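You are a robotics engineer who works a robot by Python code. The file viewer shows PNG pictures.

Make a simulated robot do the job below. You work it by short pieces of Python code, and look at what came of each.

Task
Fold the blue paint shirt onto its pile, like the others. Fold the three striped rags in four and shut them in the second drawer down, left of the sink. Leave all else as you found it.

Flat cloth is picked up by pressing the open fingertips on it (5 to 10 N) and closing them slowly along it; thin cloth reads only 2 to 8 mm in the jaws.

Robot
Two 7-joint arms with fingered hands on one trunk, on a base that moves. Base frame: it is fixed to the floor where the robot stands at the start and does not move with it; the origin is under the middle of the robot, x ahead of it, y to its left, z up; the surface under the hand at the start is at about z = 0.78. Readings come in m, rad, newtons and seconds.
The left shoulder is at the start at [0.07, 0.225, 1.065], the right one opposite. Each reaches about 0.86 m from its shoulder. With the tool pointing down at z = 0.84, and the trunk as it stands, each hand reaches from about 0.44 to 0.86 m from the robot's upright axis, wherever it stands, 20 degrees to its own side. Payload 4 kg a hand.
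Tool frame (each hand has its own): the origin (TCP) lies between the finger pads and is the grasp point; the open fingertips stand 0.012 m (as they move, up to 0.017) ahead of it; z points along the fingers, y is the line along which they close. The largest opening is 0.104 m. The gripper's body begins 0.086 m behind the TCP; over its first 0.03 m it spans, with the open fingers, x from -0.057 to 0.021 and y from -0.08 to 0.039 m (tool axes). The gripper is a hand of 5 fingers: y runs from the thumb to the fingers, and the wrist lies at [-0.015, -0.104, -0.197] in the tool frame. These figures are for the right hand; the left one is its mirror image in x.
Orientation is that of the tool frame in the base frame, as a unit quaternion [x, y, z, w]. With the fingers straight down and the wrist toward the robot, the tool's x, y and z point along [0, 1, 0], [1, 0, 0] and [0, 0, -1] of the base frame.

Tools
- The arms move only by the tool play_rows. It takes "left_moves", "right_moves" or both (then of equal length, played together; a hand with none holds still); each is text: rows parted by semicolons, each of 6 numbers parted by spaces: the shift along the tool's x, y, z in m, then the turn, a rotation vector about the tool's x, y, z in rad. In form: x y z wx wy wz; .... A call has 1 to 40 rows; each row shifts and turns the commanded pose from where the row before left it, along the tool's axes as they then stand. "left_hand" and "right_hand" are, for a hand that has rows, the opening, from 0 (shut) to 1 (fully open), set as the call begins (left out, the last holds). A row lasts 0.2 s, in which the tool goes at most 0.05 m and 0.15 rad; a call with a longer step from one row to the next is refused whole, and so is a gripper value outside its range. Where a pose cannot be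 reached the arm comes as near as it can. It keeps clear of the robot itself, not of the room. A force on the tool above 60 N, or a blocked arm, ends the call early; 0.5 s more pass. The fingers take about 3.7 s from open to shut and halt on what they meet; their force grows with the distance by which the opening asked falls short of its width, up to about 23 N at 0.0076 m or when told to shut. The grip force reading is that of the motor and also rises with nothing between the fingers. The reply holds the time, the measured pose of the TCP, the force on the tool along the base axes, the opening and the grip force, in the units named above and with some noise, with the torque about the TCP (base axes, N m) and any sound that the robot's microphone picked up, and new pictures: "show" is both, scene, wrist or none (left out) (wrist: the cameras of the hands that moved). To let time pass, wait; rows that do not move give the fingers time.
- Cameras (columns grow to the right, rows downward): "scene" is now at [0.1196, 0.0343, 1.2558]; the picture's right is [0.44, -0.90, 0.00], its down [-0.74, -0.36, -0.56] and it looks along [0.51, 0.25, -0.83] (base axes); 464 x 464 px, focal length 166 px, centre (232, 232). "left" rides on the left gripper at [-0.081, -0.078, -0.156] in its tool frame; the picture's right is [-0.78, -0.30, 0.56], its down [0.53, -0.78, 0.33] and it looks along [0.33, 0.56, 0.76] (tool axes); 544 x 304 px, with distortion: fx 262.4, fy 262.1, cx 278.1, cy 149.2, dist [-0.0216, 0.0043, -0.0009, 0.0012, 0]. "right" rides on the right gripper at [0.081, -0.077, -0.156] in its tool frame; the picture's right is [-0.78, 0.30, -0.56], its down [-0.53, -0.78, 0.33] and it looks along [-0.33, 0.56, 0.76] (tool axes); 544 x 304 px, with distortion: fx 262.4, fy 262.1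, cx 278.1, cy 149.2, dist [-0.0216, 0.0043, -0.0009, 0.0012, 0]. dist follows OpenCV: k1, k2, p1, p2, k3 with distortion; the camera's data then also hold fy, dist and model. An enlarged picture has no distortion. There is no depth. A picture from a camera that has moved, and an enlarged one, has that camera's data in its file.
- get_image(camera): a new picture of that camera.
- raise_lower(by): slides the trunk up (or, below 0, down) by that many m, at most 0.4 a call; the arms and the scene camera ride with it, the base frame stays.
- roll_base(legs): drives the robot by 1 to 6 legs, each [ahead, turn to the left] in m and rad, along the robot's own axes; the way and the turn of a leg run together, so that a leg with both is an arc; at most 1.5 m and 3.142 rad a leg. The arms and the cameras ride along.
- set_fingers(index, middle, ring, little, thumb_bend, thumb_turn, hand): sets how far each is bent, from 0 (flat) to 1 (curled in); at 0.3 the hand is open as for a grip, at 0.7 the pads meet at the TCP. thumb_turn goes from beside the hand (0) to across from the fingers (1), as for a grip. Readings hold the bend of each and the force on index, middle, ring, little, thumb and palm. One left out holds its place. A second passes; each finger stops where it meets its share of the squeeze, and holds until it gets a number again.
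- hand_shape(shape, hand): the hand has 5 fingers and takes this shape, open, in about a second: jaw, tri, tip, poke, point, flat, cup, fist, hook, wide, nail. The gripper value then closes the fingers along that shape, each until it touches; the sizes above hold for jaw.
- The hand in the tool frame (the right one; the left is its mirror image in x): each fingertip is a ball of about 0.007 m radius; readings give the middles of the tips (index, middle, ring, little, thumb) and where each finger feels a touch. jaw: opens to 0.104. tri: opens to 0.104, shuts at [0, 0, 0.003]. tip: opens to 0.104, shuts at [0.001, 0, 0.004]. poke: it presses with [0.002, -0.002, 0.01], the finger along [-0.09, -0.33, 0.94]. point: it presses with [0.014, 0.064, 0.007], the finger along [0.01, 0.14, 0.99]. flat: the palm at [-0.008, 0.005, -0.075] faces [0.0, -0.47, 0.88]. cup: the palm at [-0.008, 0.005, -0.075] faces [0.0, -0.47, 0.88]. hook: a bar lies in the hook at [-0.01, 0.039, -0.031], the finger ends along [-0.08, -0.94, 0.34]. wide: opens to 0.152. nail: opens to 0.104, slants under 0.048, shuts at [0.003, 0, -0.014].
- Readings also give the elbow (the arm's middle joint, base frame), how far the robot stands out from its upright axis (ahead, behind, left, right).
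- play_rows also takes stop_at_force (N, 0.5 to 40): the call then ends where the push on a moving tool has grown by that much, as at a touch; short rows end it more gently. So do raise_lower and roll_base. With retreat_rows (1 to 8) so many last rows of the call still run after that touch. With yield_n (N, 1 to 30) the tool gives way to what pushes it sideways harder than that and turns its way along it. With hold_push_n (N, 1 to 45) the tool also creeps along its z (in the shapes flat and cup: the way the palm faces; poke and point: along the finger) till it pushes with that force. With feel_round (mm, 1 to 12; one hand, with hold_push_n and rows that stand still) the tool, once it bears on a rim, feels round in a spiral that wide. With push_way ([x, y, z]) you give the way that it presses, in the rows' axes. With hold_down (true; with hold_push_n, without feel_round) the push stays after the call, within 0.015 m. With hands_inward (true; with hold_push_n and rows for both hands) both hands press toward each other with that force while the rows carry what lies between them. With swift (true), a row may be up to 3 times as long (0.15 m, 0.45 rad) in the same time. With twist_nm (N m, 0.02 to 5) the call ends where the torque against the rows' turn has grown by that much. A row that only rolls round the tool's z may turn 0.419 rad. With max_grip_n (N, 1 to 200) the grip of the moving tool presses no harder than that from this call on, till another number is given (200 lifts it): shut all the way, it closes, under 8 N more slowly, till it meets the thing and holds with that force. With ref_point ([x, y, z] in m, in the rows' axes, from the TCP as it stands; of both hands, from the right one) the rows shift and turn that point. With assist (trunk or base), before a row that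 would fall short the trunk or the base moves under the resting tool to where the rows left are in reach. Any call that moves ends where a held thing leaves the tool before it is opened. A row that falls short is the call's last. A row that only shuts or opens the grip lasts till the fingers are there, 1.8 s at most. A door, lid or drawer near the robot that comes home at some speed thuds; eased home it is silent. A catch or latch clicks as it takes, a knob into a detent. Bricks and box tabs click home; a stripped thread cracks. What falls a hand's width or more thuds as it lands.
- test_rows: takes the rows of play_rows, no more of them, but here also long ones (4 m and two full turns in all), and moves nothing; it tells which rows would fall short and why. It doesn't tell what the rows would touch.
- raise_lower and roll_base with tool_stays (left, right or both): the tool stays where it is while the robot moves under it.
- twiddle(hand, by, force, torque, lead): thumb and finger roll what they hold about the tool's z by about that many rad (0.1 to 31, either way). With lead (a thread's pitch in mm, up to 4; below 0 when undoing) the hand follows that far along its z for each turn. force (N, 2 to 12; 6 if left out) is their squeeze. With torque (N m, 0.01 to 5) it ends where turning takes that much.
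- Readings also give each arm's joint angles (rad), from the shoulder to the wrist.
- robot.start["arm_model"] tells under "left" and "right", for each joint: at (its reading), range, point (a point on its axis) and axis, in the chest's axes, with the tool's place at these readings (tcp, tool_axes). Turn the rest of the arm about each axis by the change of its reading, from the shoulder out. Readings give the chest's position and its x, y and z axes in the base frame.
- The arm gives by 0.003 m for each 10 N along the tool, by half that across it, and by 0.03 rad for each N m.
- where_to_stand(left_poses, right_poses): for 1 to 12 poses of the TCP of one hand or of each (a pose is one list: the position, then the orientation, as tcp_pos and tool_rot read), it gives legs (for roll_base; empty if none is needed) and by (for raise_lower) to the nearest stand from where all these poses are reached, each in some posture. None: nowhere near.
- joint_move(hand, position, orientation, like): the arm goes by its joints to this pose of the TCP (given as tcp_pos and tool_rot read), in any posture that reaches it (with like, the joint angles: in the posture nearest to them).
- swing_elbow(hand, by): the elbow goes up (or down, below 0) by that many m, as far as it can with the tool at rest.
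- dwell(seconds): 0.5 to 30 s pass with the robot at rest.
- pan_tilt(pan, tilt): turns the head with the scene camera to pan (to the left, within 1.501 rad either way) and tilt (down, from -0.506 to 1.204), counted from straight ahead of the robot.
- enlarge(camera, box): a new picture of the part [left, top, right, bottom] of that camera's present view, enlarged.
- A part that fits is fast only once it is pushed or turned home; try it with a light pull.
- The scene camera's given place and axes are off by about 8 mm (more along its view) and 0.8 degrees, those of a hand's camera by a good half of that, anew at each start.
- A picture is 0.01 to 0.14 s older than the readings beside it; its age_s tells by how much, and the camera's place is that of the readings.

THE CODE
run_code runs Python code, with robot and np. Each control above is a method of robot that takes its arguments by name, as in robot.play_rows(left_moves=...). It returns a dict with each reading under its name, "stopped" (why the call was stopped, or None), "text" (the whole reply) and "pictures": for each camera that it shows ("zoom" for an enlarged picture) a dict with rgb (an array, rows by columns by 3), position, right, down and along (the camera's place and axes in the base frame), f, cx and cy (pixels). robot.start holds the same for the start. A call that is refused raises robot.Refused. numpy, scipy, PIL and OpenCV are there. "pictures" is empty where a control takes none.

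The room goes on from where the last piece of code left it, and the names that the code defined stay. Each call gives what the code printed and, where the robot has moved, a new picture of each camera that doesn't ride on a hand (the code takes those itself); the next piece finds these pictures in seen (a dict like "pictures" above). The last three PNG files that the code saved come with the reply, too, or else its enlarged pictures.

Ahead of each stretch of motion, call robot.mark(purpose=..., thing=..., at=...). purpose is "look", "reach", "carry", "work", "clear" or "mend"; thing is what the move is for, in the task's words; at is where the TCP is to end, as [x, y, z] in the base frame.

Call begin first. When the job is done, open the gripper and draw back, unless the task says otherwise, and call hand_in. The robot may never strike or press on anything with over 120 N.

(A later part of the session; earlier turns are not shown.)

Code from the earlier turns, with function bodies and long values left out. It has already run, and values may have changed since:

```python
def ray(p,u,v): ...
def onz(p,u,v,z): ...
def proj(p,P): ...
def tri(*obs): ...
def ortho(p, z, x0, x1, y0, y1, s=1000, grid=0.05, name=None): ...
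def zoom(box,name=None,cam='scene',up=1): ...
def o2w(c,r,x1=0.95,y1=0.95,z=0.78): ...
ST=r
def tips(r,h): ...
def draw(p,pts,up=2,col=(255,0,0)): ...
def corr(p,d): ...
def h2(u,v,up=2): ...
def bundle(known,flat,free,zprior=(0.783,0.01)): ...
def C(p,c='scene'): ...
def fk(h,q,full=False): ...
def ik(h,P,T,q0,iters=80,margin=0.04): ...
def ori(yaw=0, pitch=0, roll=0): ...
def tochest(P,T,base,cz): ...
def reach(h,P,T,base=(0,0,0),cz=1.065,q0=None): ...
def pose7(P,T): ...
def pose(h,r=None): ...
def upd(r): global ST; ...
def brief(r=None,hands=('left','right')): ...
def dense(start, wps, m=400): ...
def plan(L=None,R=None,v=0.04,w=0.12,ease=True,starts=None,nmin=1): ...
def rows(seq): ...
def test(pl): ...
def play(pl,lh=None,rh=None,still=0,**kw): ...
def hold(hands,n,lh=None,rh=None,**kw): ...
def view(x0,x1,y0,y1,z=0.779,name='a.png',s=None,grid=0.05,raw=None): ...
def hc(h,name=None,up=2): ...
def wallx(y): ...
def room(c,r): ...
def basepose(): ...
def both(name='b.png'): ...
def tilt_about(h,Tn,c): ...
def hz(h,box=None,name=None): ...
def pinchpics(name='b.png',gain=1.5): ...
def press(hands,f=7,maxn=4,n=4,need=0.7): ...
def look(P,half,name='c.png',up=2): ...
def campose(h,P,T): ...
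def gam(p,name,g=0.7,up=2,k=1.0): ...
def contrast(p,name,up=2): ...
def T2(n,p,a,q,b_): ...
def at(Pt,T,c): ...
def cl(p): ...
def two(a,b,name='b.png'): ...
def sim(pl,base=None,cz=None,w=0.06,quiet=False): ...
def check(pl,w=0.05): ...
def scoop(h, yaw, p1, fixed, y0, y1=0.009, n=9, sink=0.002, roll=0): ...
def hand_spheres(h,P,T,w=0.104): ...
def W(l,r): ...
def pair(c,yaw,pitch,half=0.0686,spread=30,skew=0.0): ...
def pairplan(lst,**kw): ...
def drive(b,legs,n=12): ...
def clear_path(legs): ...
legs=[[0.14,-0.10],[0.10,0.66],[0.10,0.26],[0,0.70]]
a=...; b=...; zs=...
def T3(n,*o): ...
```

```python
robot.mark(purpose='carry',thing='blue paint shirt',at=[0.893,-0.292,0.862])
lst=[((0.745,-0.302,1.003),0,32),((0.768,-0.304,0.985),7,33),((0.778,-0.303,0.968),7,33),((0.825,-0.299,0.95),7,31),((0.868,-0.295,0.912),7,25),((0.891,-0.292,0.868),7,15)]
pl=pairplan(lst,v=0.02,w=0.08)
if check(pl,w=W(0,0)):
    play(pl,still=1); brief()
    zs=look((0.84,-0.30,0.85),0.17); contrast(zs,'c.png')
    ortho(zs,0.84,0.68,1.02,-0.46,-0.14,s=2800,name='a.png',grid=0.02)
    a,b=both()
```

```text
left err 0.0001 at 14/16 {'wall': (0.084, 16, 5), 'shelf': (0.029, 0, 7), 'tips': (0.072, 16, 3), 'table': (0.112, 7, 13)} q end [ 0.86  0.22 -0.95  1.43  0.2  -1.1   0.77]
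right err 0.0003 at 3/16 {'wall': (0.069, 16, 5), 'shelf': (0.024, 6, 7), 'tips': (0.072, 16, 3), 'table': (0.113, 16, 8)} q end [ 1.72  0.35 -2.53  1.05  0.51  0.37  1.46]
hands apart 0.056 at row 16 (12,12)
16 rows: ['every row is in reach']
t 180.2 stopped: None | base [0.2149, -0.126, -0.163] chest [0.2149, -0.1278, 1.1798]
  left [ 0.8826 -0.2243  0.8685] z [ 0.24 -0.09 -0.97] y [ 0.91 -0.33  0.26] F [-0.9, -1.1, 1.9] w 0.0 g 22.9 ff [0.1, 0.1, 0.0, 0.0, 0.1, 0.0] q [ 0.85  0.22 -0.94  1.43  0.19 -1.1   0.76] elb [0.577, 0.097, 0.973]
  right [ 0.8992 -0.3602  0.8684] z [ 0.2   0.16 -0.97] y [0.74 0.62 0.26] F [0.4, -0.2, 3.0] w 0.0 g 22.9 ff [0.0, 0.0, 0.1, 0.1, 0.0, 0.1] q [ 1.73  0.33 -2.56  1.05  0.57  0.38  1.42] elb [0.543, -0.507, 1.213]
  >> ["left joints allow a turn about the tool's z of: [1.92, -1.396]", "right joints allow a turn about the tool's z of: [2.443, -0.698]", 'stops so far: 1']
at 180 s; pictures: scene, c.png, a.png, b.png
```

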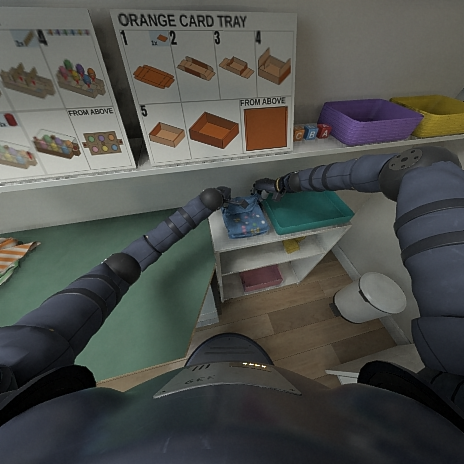

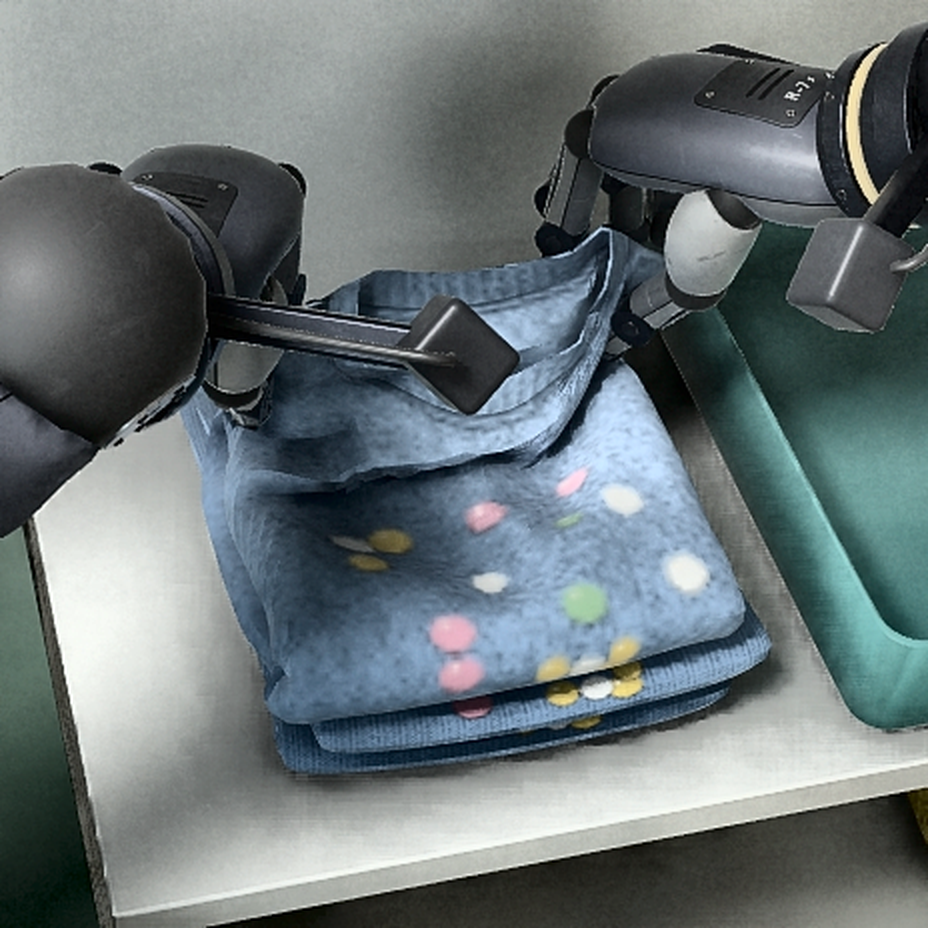

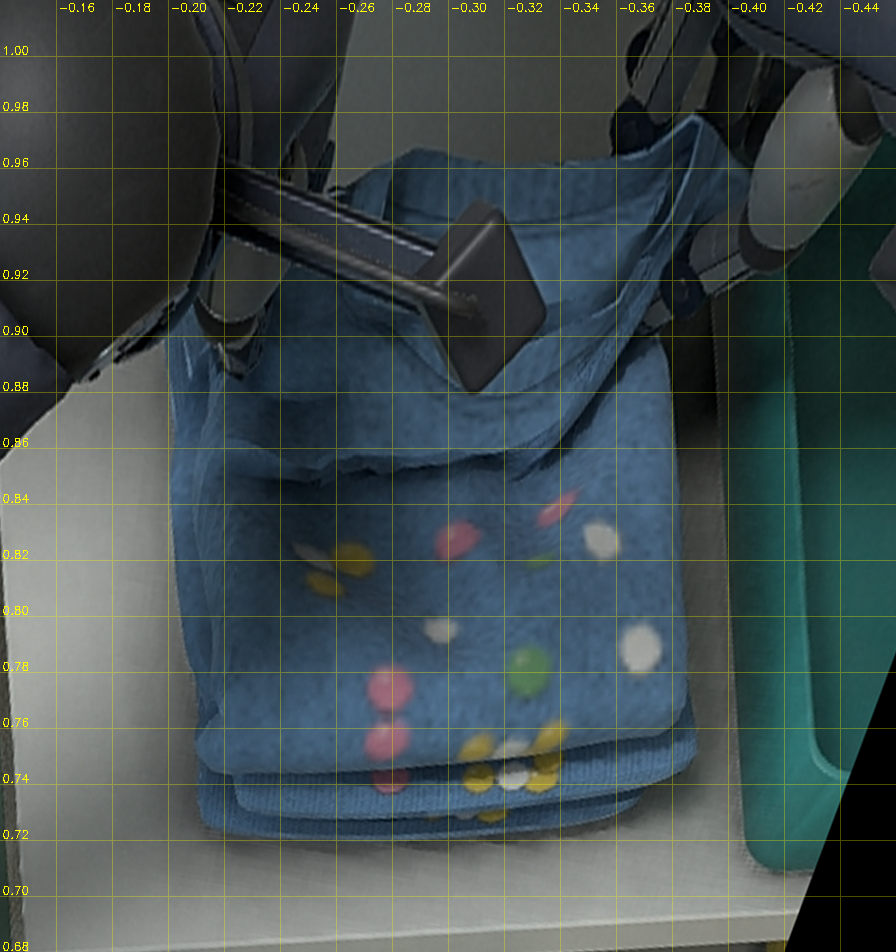

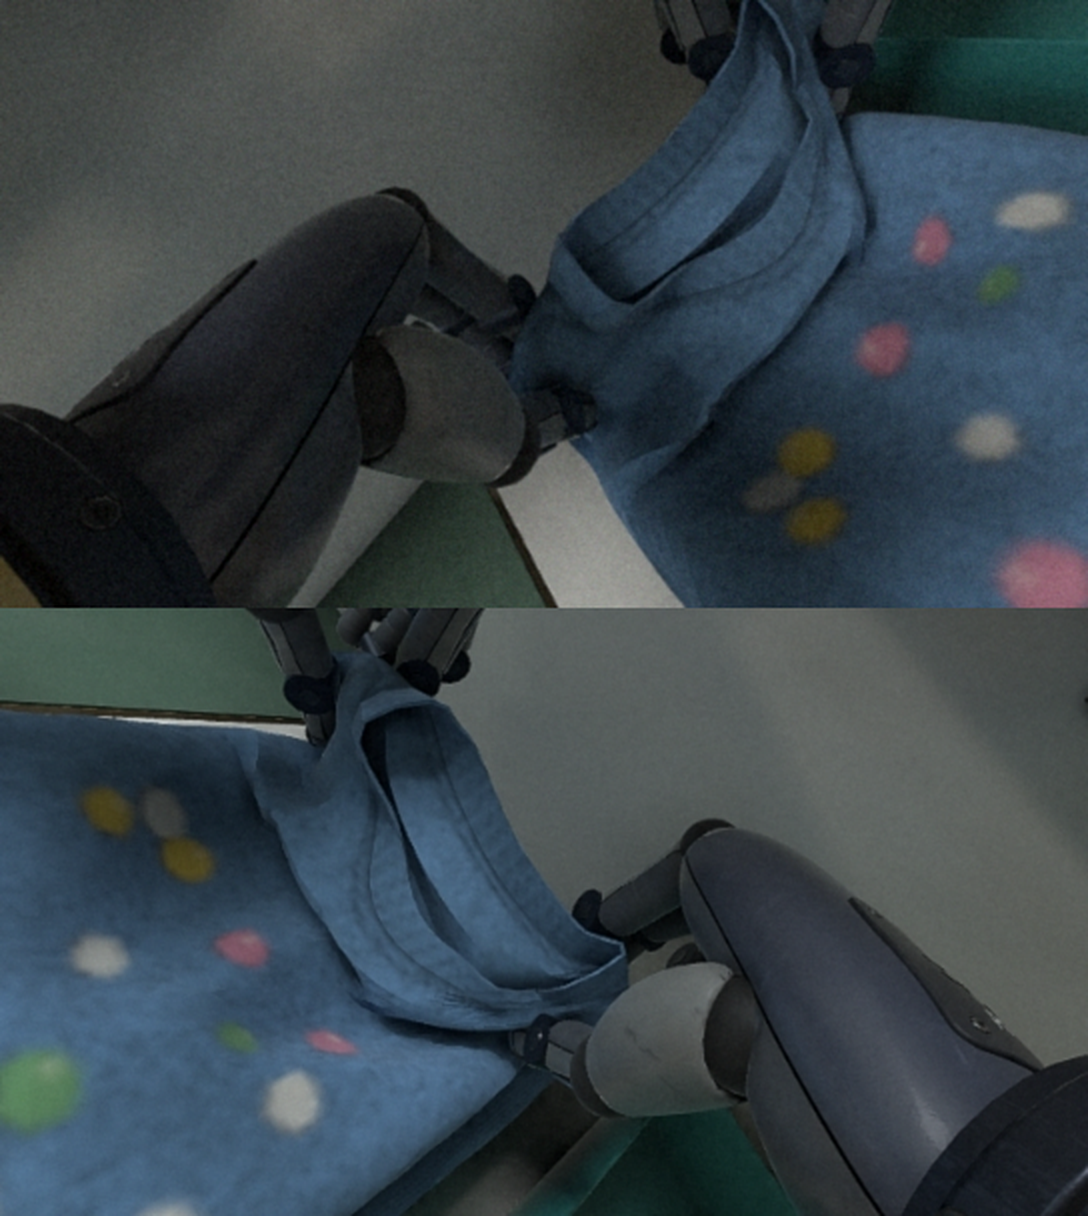

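```python
pl=pairplan([((0.897,-0.291,0.848),7,8)],v=0.007,w=0.04)
PL,TL_=pl['left'][-1];PR,TR_=pl['right'][-1]
p2=plan(L=[(PL+[0.024,-0.004,0.004],TL_)],R=[(PR+[0.02,0.010,0.004],TR_)],v=0.005,ease=False,starts={'left':(PL,TL_),'right':(PR,TR_)})
if check({h:pl[h]+p2[h] for h in pl},w=W(0.04,0.04)):
    play(pl)
    robot.mark(purpose='clear',thing='blue paint shirt',at=[0.92,-0.29,0.852])
    play(p2,lh=0.42,rh=0.42,still=2); brief()
    zs=look((0.86,-0.30,0.85),0.15); contrast(zs,'c.png')
    a,b=both()
```

```text
left err 0.0003 at 10/11 {'wall': (0.04, 11, 5), 'shelf': (0.023, 11, 11), 'tips': (0.05, 5, 3), 'table': (0.095, 6, 4)} q end [ 0.95  0.13 -0.92  1.16  0.34 -1.07  0.64]
right err 0.0003 at 1/11 {'wall': (0.03, 11, 5), 'shelf': (0.022, 11, 11), 'tips': (0.05, 5, 3), 'table': (0.095, 6, 4)} q end [ 1.62  0.2  -2.53  0.75  0.15  0.51  1.88]
hands apart 0.024 at row 11 (12,12)
11 rows: ['every row is in reach']
t 183.6 stopped: None | base [0.2149, -0.126, -0.163] chest [0.2151, -0.1279, 1.1785]
  left [ 0.9132 -0.2265  0.8517] z [ 0.13 -0.05 -0.99] y [ 0.93 -0.33  0.14] F [-1.3, 0.1, 1.2] w 0.0446 g 0.1 ff [0.1, 0.0, 0.0, 0.0, 0.1, 0.0] q [ 0.96  0.14 -0.94  1.16  0.35 -1.08  0.65] elb [0.596, 0.068, 0.998]
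  right [ 0.9252 -0.3489  0.8515] z [ 0.11  0.09 -0.99] y [0.76 0.64 0.14] F [0.3, -0.8, 0.2] w 0.0442 g 0.1 ff [0.1, 0.0, 0.1, 0.0, 0.1, 0.0] q [ 1.61  0.21 -2.47  0.75  0.07  0.5   1.92] elb [0.56, -0.47, 1.176]
  >> ["left joints allow a turn about the tool's z of: [1.222, -1.222]", "right joints allow a turn about the tool's z of: [0.175, -0.175]", 'stops so far: 1']
at 184 s; pictures: scene, c.png, b.png
```

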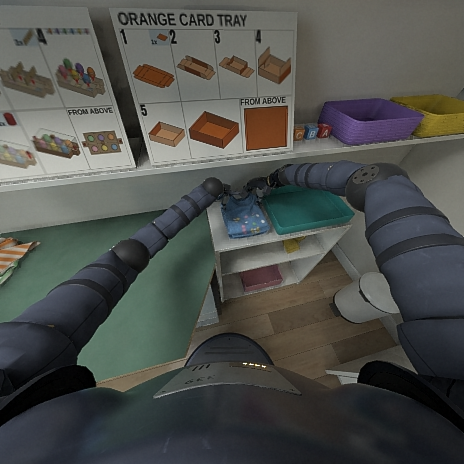

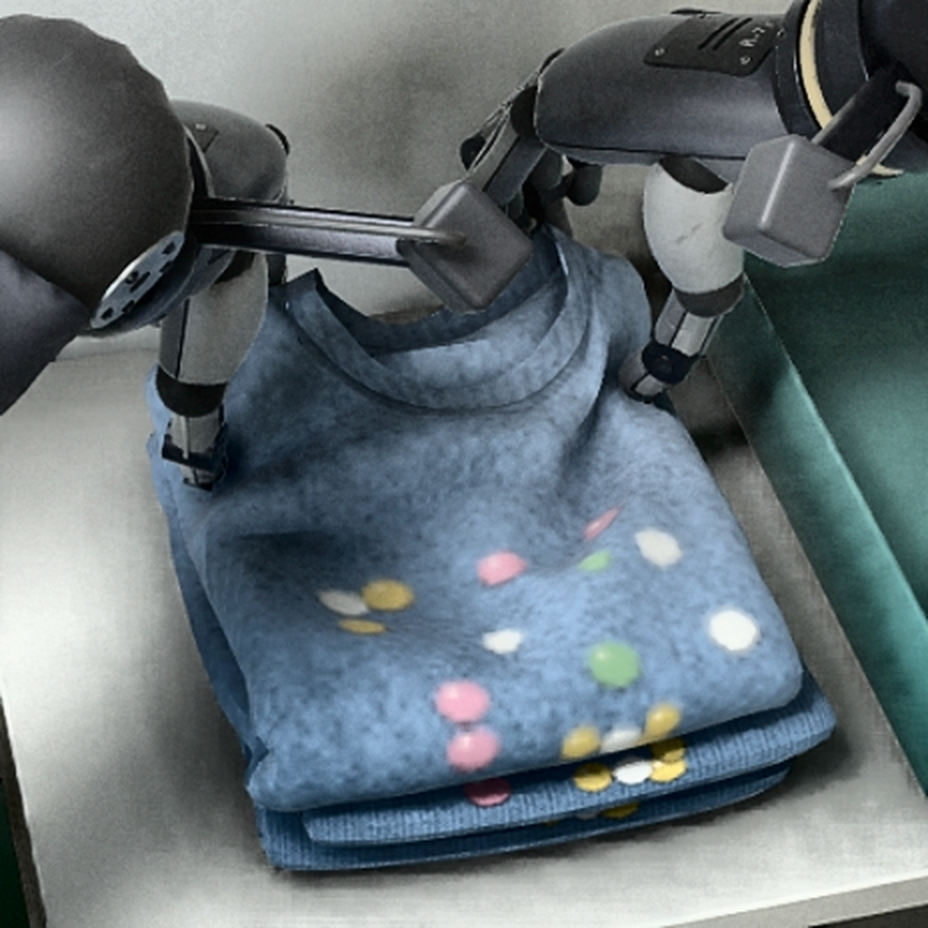

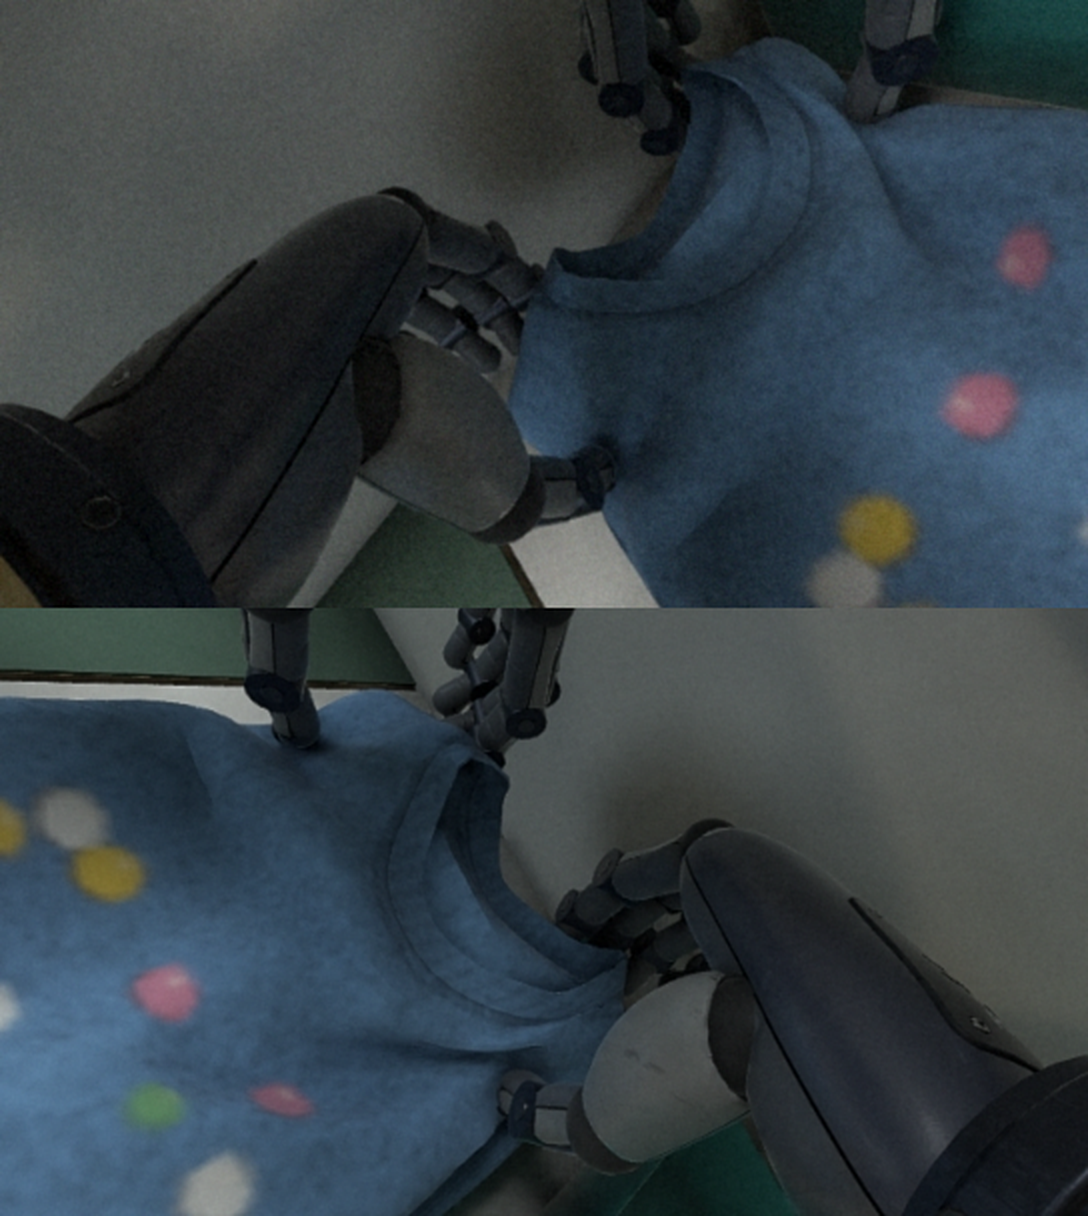

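```python
pl=plan(L=[((0.935,-0.224,0.858),ori(-18,16)),((0.958,-0.221,0.868),ori(-16,26))],R=[((0.943,-0.350,0.858),ori(36,16)),((0.963,-0.351,0.868),ori(32,26))],v=0.01,w=0.06)
if check(pl,w=W(0.044,0.044)):
    play(pl); brief()
    zs=look((0.88,-0.30,0.85),0.15); contrast(zs,'c.png')
    a,b=both()
```

```text
left err 0.0003 at 8/8 {'wall': (0.01, 8, 5), 'shelf': (0.023, 0, 11), 'tips': (0.054, 0, 3), 'table': (0.099, 0, 4)} q end [ 0.88  0.15 -0.93  1.17 -0.02 -0.83  0.89]
right err 0.0001 at 6/8 {'wall': (0.008, 8, 5), 'shelf': (0.023, 0, 11), 'tips': (0.053, 0, 3), 'table': (0.098, 0, 4)} q end [ 1.44  0.36 -2.05  0.8   0.16  0.28  1.57]
hands apart 0.024 at row 0 (12,12)
8 rows: ['every row is in reach']
NOT PLAYED
at 184 s; pictures: scene
```

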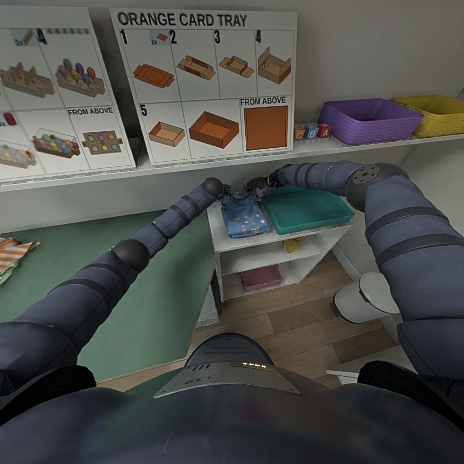

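```python
pl=plan(L=[((0.933,-0.224,0.858),ori(-18,16)),((0.953,-0.221,0.868),ori(-16,27))],R=[((0.941,-0.350,0.858),ori(36,16)),((0.958,-0.351,0.868),ori(32,27))],v=0.01,w=0.06)
if check(pl,w=W(0.044,0.044)):
    play(pl); brief()
    zs=look((0.88,-0.30,0.85),0.15); contrast(zs,'c.png')
    a,b=both()
```

```text
left err 0.0003 at 8/8 {'wall': (0.016, 8, 5), 'shelf': (0.023, 0, 11), 'tips': (0.054, 0, 3), 'table': (0.099, 8, 8)} q end [ 0.87  0.16 -0.93  1.2  -0.05 -0.83  0.91]
right err 0.0002 at 6/8 {'wall': (0.013, 8, 5), 'shelf': (0.023, 0, 11), 'tips': (0.053, 0, 3), 'table': (0.098, 0, 4)} q end [ 1.43  0.39 -2.    0.85  0.15  0.26  1.53]
hands apart 0.024 at row 0 (12,12)
8 rows: ['every row is in reach']
t 186.1 stopped: None | base [0.2149, -0.126, -0.163] chest [0.215, -0.1279, 1.1792]
  left [ 0.9527 -0.2214  0.8681] z [ 0.44 -0.12 -0.89] y [ 0.85 -0.25  0.45] F [-1.8, -1.0, 0.2] w 0.0449 g 0.1 ff [0.1, 0.1, 0.1, 0.0, 0.0, 0.0] q [ 0.86  0.16 -0.92  1.2  -0.05 -0.83  0.89] elb [0.579, 0.079, 0.975]
  right [ 0.958  -0.3503  0.868 ] z [ 0.38  0.24 -0.89] y [0.76 0.47 0.45] F [1.4, -1.7, 2.1] w 0.0442 g 0.0 ff [0.1, 0.0, 0.1, 0.0, 0.0, 0.0] q [ 1.42  0.39 -1.97  0.84  0.06  0.26  1.6 ] elb [0.534, -0.517, 1.124]
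  >> ["left joints allow a turn about the tool's z of: [0.698, -1.222]", "right joints allow a turn about the tool's z of: [2.269, -0.349]", 'stops so far: 1']
at 186 s; pictures: scene, c.png, b.png
```

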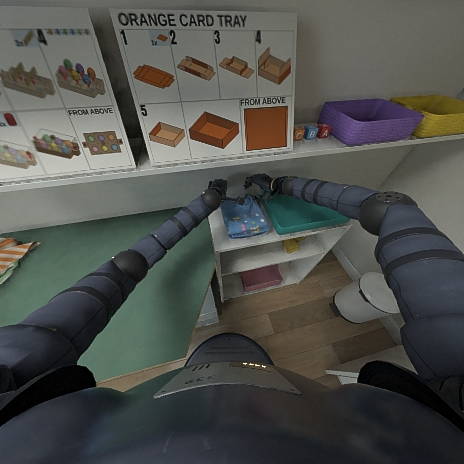

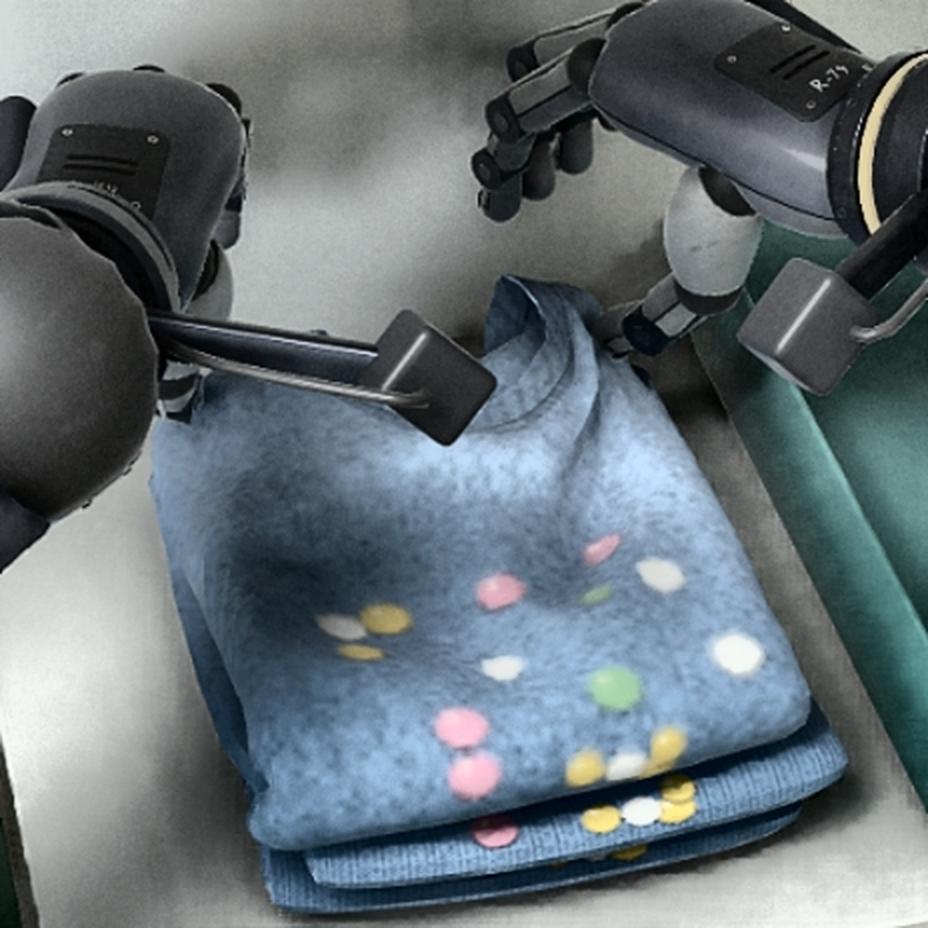

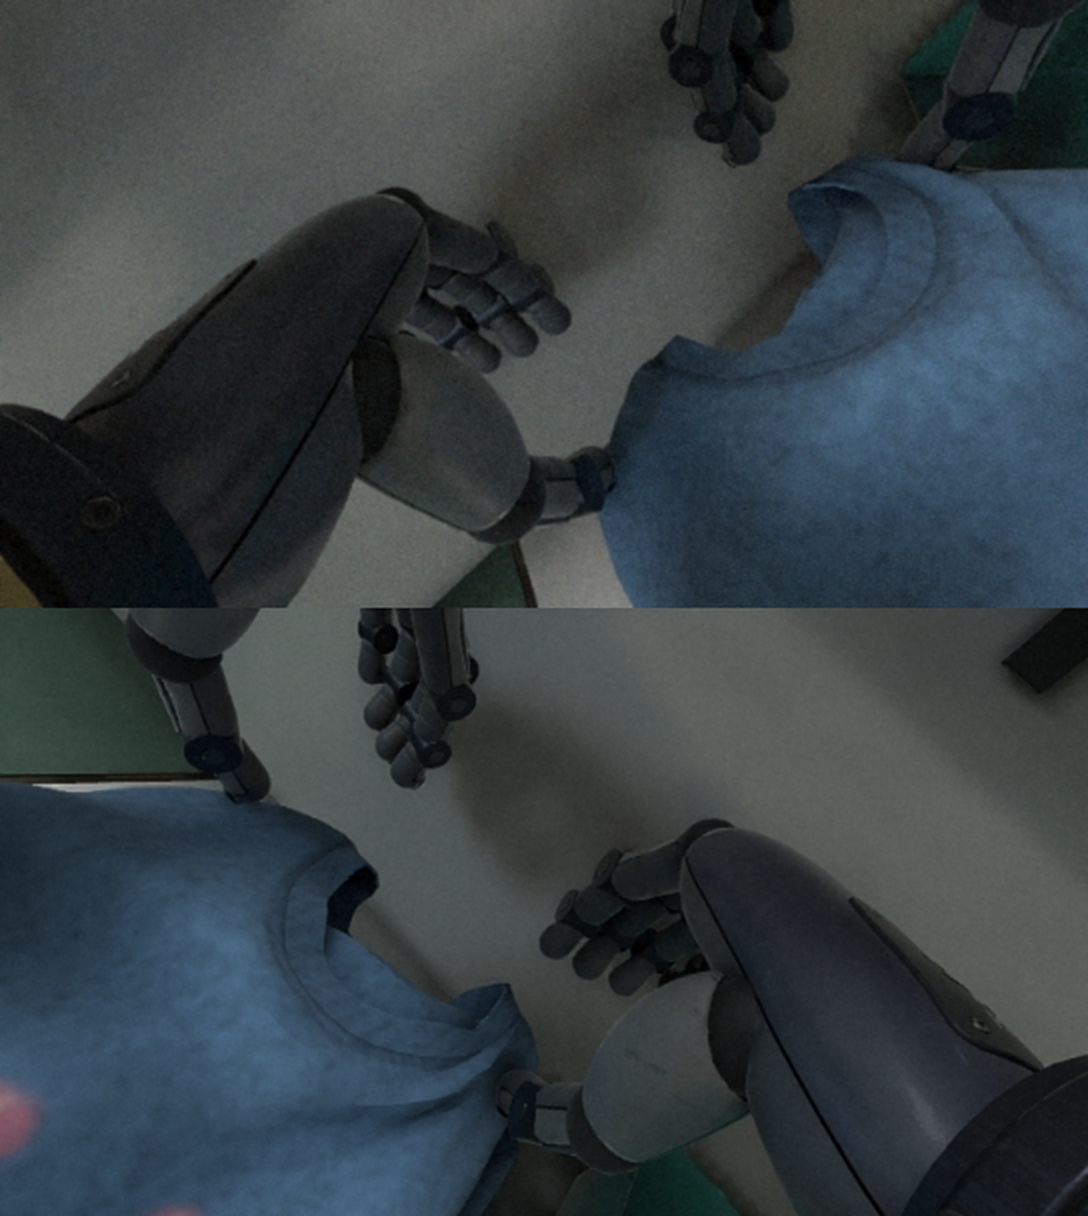

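```python
robot.mark(purpose='clear',thing='blue paint shirt',at=[0.70,-0.12,0.94])
pl=plan(L=[((0.950,-0.210,0.872),ori(-16,27)),((0.935,-0.195,0.915),ori(-18,29)),((0.82,-0.14,0.935),ori(-28,26)),((0.72,-0.08,0.935),ori(-35,18))],
        R=[((0.953,-0.372,0.868),ori(32,27)),((0.94,-0.385,0.915),ori(30,29)),((0.82,-0.40,0.935),ori(25,26)),((0.68,-0.42,0.935),ori(20,18))],v=0.035,w=0.1)
if check(pl,w=W(0.044,0.044)):
    play(pl); brief()
    zs=look((0.85,-0.30,0.84),0.15,name='c.png')
    ortho(zs,0.845,0.68,1.02,-0.46,-0.14,s=2800,name='a.png',grid=0.02)
    a,b=both()
```

```text
left err 0.0002 at 12/12 {'wall': (0.016, 0, 5), 'shelf': (0.029, 3, 11), 'tips': (0.061, 0, 3), 'table': (0.099, 0, 8)} q end [ 0.63  0.9  -0.83  2.3   0.5  -1.1   0.74]
right err 0.0002 at 10/12 {'wall': (0.013, 0, 5), 'shelf': (0.028, 3, 11), 'tips': (0.061, 0, 3), 'table': (0.099, 1, 8)} q end [ 2.1   1.14 -2.53  2.2   0.29 -0.42  1.43]
hands apart 0.038 at row 0 (12,12)
12 rows: ['every row is in reach']
t 189.6 stopped: None | base [0.2149, -0.126, -0.163] chest [0.2149, -0.1279, 1.1784]
  left [ 0.719  -0.0807  0.9338] z [ 0.25 -0.18 -0.95] y [ 0.78 -0.54  0.31] F [0.0, -1.3, 0.2] w 0.0449 g 0.1 ff [0.0, 0.0, 0.0, 0.0, 0.0, 0.0] q [ 0.64  0.9  -0.85  2.31  0.49 -1.1   0.76] elb [0.497, 0.308, 1.013]
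  right [ 0.6802 -0.4212  0.9338] z [ 0.29  0.11 -0.95] y [0.89 0.33 0.31] F [0.0, -1.9, 0.5] w 0.0442 g 0.0 ff [0.0, 0.0, 0.1, 0.1, 0.1, 0.0] q [ 1.95  1.21 -2.33  2.2   0.44 -0.44  1.22] elb [0.323, -0.681, 1.213]
  >> ["left joints allow a turn about the tool's z of: [4.014, -1.047]", "right joints allow a turn about the tool's z of: [2.269, -0.175]", 'stops so far: 1']
at 190 s; pictures: scene, c.png, a.png, b.png
```

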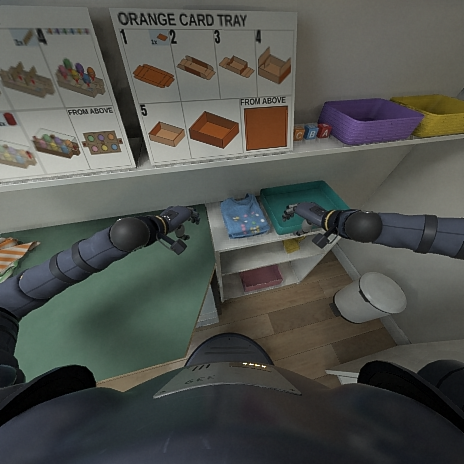

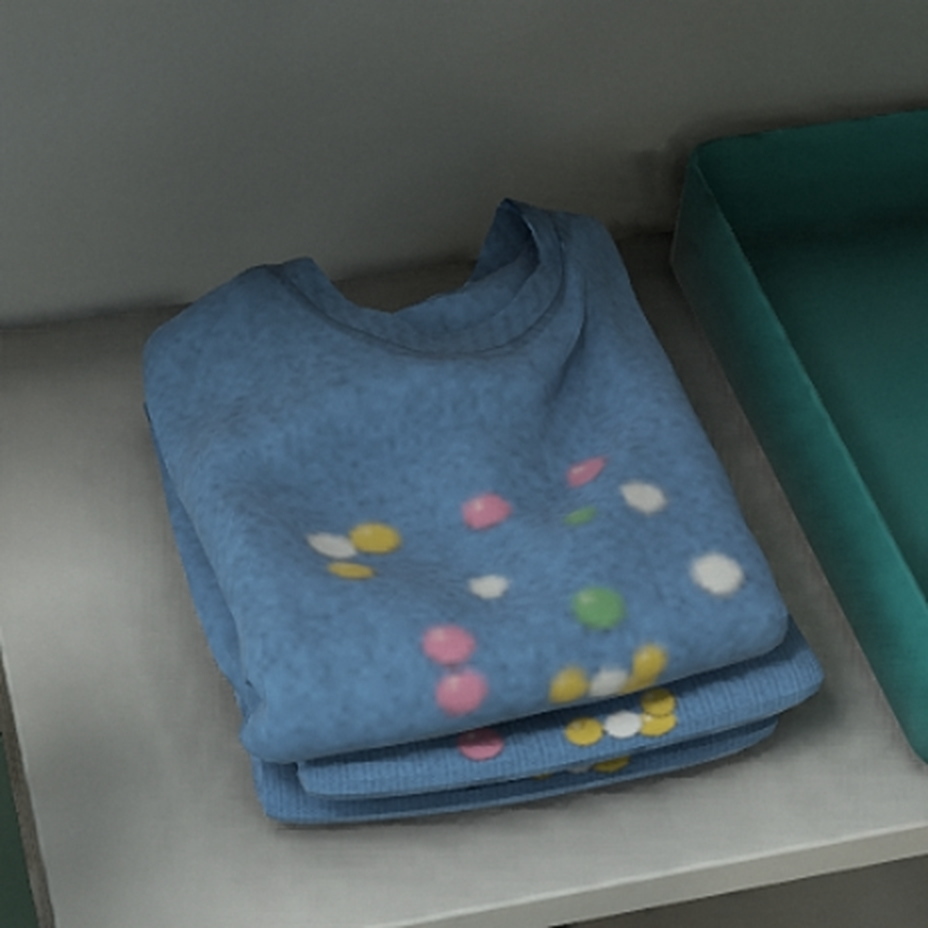

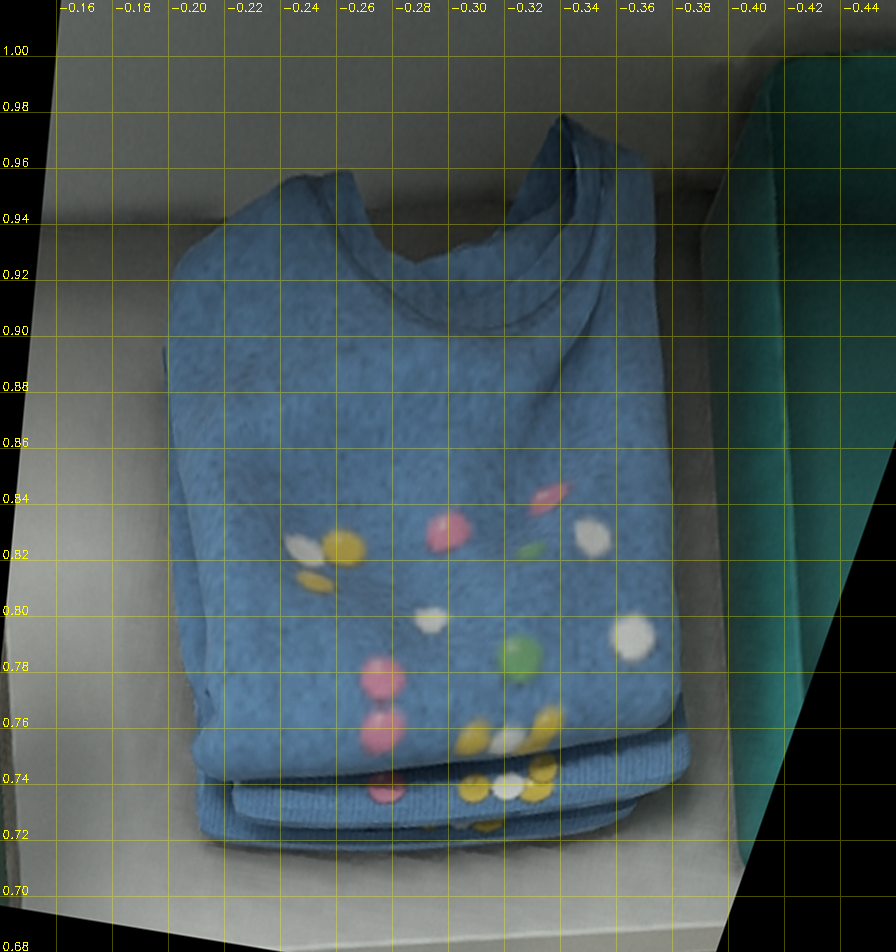

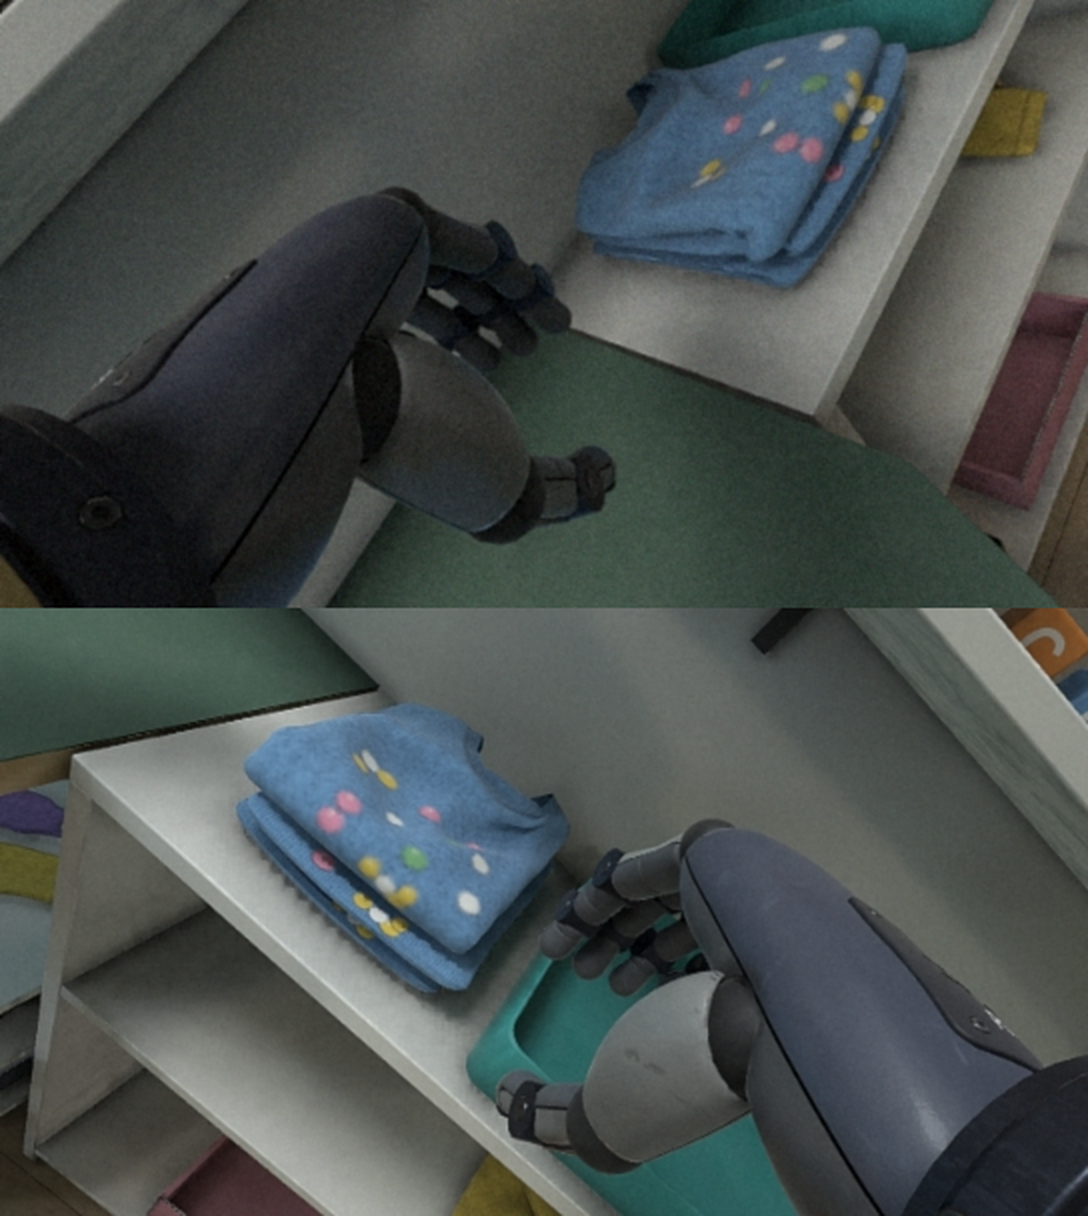

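```python
import time
brief()
print(ST.keys())
p=robot.get_image(camera='scene')['pictures']['scene']
from PIL import Image
Image.fromarray(p['rgb']).resize((928,928),Image.LANCZOS).save('s.png')
```

```text
t 189.6 stopped: None | base [0.2149, -0.126, -0.163] chest [0.2149, -0.1279, 1.1784]
  left [ 0.719  -0.0807  0.9338] z [ 0.25 -0.18 -0.95] y [ 0.78 -0.54  0.31] F [0.0, -1.3, 0.2] w 0.0449 g 0.1 ff [0.0, 0.0, 0.0, 0.0, 0.0, 0.0] q [ 0.64  0.9  -0.85  2.31  0.49 -1.1   0.76] elb [0.497, 0.308, 1.013]
  right [ 0.6802 -0.4212  0.9338] z [ 0.29  0.11 -0.95] y [0.89 0.33 0.31] F [0.0, -1.9, 0.5] w 0.0442 g 0.0 ff [0.0, 0.0, 0.1, 0.1, 0.1, 0.0] q [ 1.95  1.21 -2.33  2.2   0.44 -0.44  1.22] elb [0.323, -0.681, 1.213]
  >> ["left joints allow a turn about the tool's z of: [4.014, -1.047]", "right joints allow a turn about the tool's z of: [2.269, -0.175]", 'stops so far: 1']
dict_keys(['stopped', 'text', 'clock', 'left_tcp_pos', 'left_tool_rot', 'left_force', 'left_wrist_torque', 'left_gripper_width', 'left_gripper_force', 'left_shape', 'left_bend', 'left_finger forces', 'left_fingertips', 'left_joint angles', 'left_elbow', 'right_tcp_pos', 'right_tool_rot', 'right_force', 'right_wrist_torque', 'right_gripper_width', 'right_gripper_force', 'right_shape', 'right_bend', 'right_finger forces', 'right_fingertips', 'right_joint angles', 'right_elbow', "left joints allow a turn about the tool's z of", "right joints allow a turn about the tool's z of", 'trunk travel left (down, up)', 'robot x, y, heading', 'stands out', 'chest position', 'chest axes', 'head pan, tilt', 'stops so far', 'pictures'])
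at 190 s; pictures: s.png
```

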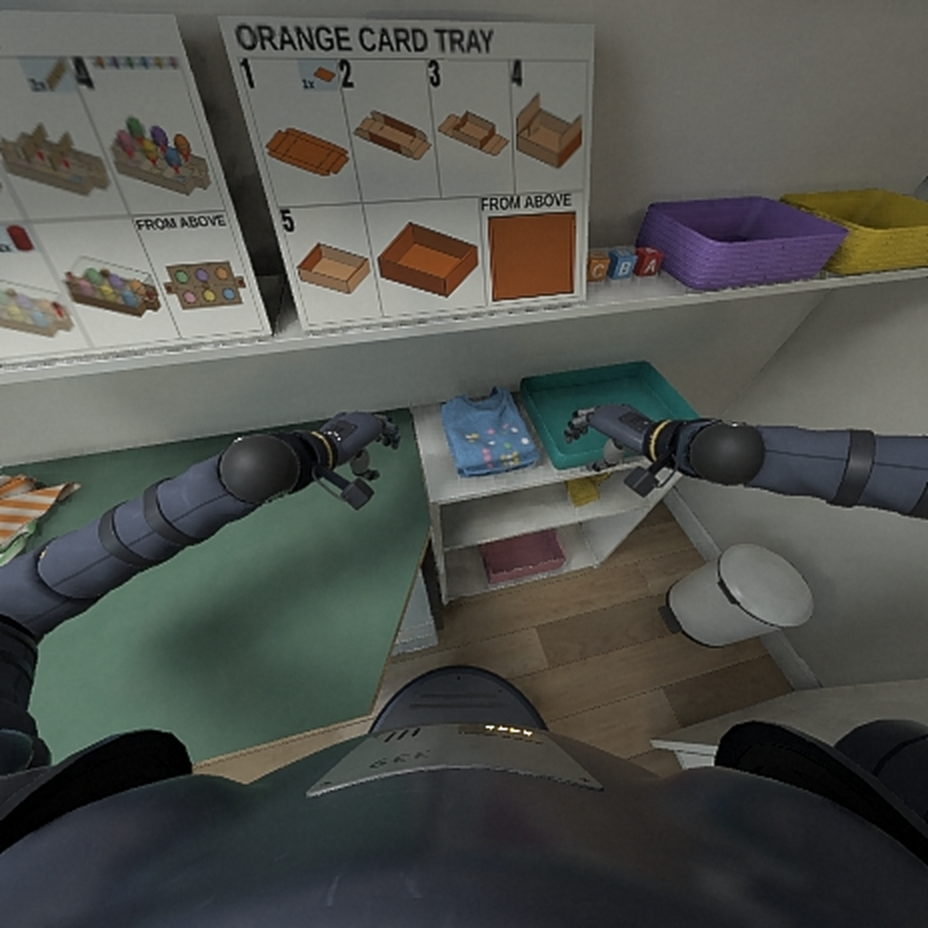

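```python
from scipy.optimize import least_squares
b0=basepose()
def solve_legs(b0,tgt,d1=-0.22):
    def f(x):
        L=[[d1,x[0]],[x[1],0],[0,x[2]]]
        return drive(b0,L,24)[-1]-np.array(tgt)
    x=least_squares(f,[-1.1,-0.3,1.3]).x
    return [[d1,round(x[0],3)],[round(x[1],3),0],[0,round(x[2],3)]]
legs=solve_legs(b0,(0.07,0.35,0.08),-0.2);print(legs)
def loc(P,b): 
    c,s=np.cos(b[2]),np.sin(b[2]);d=np.array(P[:2])-b[:2];return np.array([c*d[0]+s*d[1],-s*d[0]+c*d[1]])
def glob(p,b):
    c,s=np.cos(b[2]),np.sin(b[2]);return np.array([b[0]+c*p[0]-s*p[1],b[1]+s*p[0]+c*p[1]])
pts={k:loc(ST[k],np.array(b0)) for k in ('left_tcp_pos','right_tcp_pos','left_elbow','right_elbow')}
for b in drive(b0,legs,5): print(np.round(b,2),{k[:7]:np.round(glob(v,b),2).tolist() for k,v in pts.items()})
```

```text
[[-0.2, np.float64(-1.35)], [np.float64(-0.341), 0], [0, np.float64(1.59)]]
[ 0.21 -0.13 -0.16] {'left_tc': [0.72, -0.08], 'right_t': [0.68, -0.42], 'left_el': [0.5, 0.31], 'right_e': [0.32, -0.68]}
[ 0.18 -0.12 -0.43] {'left_tc': [0.68, -0.21], 'right_t': [0.55, -0.52], 'left_el': [0.56, 0.23], 'right_e': [0.13, -0.68]}
[ 0.14 -0.09 -0.7 ] {'left_tc': [0.6, -0.31], 'right_t': [0.39, -0.59], 'left_el': [0.61, 0.13], 'right_e': [-0.05, -0.62]}
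[ 0.12 -0.07 -0.97] {'left_tc': [0.5, -0.4], 'right_t': [0.22, -0.6], 'left_el': [0.63, 0.03], 'right_e': [-0.21, -0.52]}
[ 0.1  -0.03 -1.24] {'left_tc': [0.38, -0.45], 'right_t': [0.06, -0.58], 'left_el': [0.62, -0.07], 'right_e': [-0.34, -0.39]}
[ 0.09  0.01 -1.51] {'left_tc': [0.25, -0.47], 'right_t': [-0.09, -0.51], 'left_el': [0.58, -0.17], 'right_e': [-0.43, -0.22]}
[ 0.09  0.08 -1.51] {'left_tc': [0.24, -0.4], 'right_t': [-0.1, -0.44], 'left_el': [0.57, -0.1], 'right_e': [-0.43, -0.15]}
[ 0.08  0.15 -1.51] {'left_tc': [0.24, -0.34], 'right_t': [-0.1, -0.37], 'left_el': [0.57, -0.03], 'right_e': [-0.43, -0.08]}
[ 0.08  0.21 -1.51] {'left_tc': [0.23, -0.27], 'right_t': [-0.11, -0.3], 'left_el': [0.56, 0.03], 'right_e': [-0.44, -0.01]}
[ 0.07  0.28 -1.51] {'left_tc': [0.23, -0.2], 'right_t': [-0.11, -0.24], 'left_el': [0.56, 0.1], 'right_e': [-0.44, 0.06]}
[ 0.07  0.35 -1.51] {'left_tc': [0.23, -0.13], 'right_t': [-0.11, -0.17], 'left_el': [0.56, 0.17], 'right_e': [-0.45, 0.12]}
[ 0.07  0.35 -1.19] {'left_tc': [0.37, -0.06], 'right_t': [0.06, -0.2], 'left_el': [0.59, 0.33], 'right_e': [-0.35, -0.03]}
[ 0.07  0.35 -0.87] {'left_tc': [0.48, 0.06], 'right_t': [0.23, -0.18], 'left_el': [0.57, 0.49], 'right_e': [-0.21, -0.14]}
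[ 0.07  0.35 -0.56] {'left_tc': [0.55, 0.2], 'right_t': [0.39, -0.1], 'left_el': [0.5, 0.64], 'right_e': [-0.04, -0.2]}
[ 0.07  0.35 -0.24] {'left_tc': [0.58, 0.36], 'right_t': [0.51, 0.02], 'left_el': [0.38, 0.76], 'right_e': [0.13, -0.21]}
[0.07 0.35 0.08] {'left_tc': [0.55, 0.52], 'right_t': [0.59, 0.18], 'left_el': [0.24, 0.84], 'right_e': [0.31, -0.16]}
at 190 s; pictures: none, as the robot has not moved
```

```python
def f(x): return drive(b0,[[-0.25,x[0]],[x[1],0],[0.08,x[2]]],24)[-1]-np.array((0.07,0.35,0.08))
x=least_squares(f,[-1.1,-0.3,1.3]).x
legs=[[-0.25,round(float(x[0]),3)],[round(float(x[1]),3),0],[0.08,round(float(x[2]),3)]];print(legs)
print(min(glob(pts['right_tcp_pos'],b)[1] for b in drive(b0,legs,12)))
robot.mark(purpose='reach',thing='striped rags',at=[0.55,0.52,0.934])
upd(robot.roll_base(legs=legs));brief()
p=robot.get_image(camera='scene')['pictures']['scene']
Image.fromarray(p['rgb']).resize((928,928),Image.LANCZOS).save('s.png')
```

```text
[[-0.25, -1.298], [-0.358, 0], [0.08, 1.538]]
-0.587591469738882
t 199.1 stopped: None | base [0.0691, 0.3462, 0.096] chest [0.0682, 0.3496, 1.1785]
  left [0.5448 0.5218 0.9341] z [ 0.29 -0.11 -0.95] y [ 0.89 -0.33  0.31] F [0.3, -0.7, 0.7] w 0.0449 g 0.1 ff [0.0, 0.0, 0.0, 0.0, 0.0, 0.1] q [ 0.64  0.9  -0.85  2.31  0.49 -1.1   0.76] elb [0.232, 0.842, 1.012]
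  right [0.5916 0.1818 0.9337] z [ 0.26  0.18 -0.95] y [0.78 0.54 0.31] F [0.9, 0.0, 2.3] w 0.0442 g 0.0 ff [0.1, 0.0, 0.0, 0.1, 0.0, 0.0] q [ 1.95  1.22 -2.33  2.2   0.44 -0.44  1.22] elb [0.311, -0.16, 1.212]
  >> ['stops so far: 1']
at 199 s; pictures: scene, s.png
```

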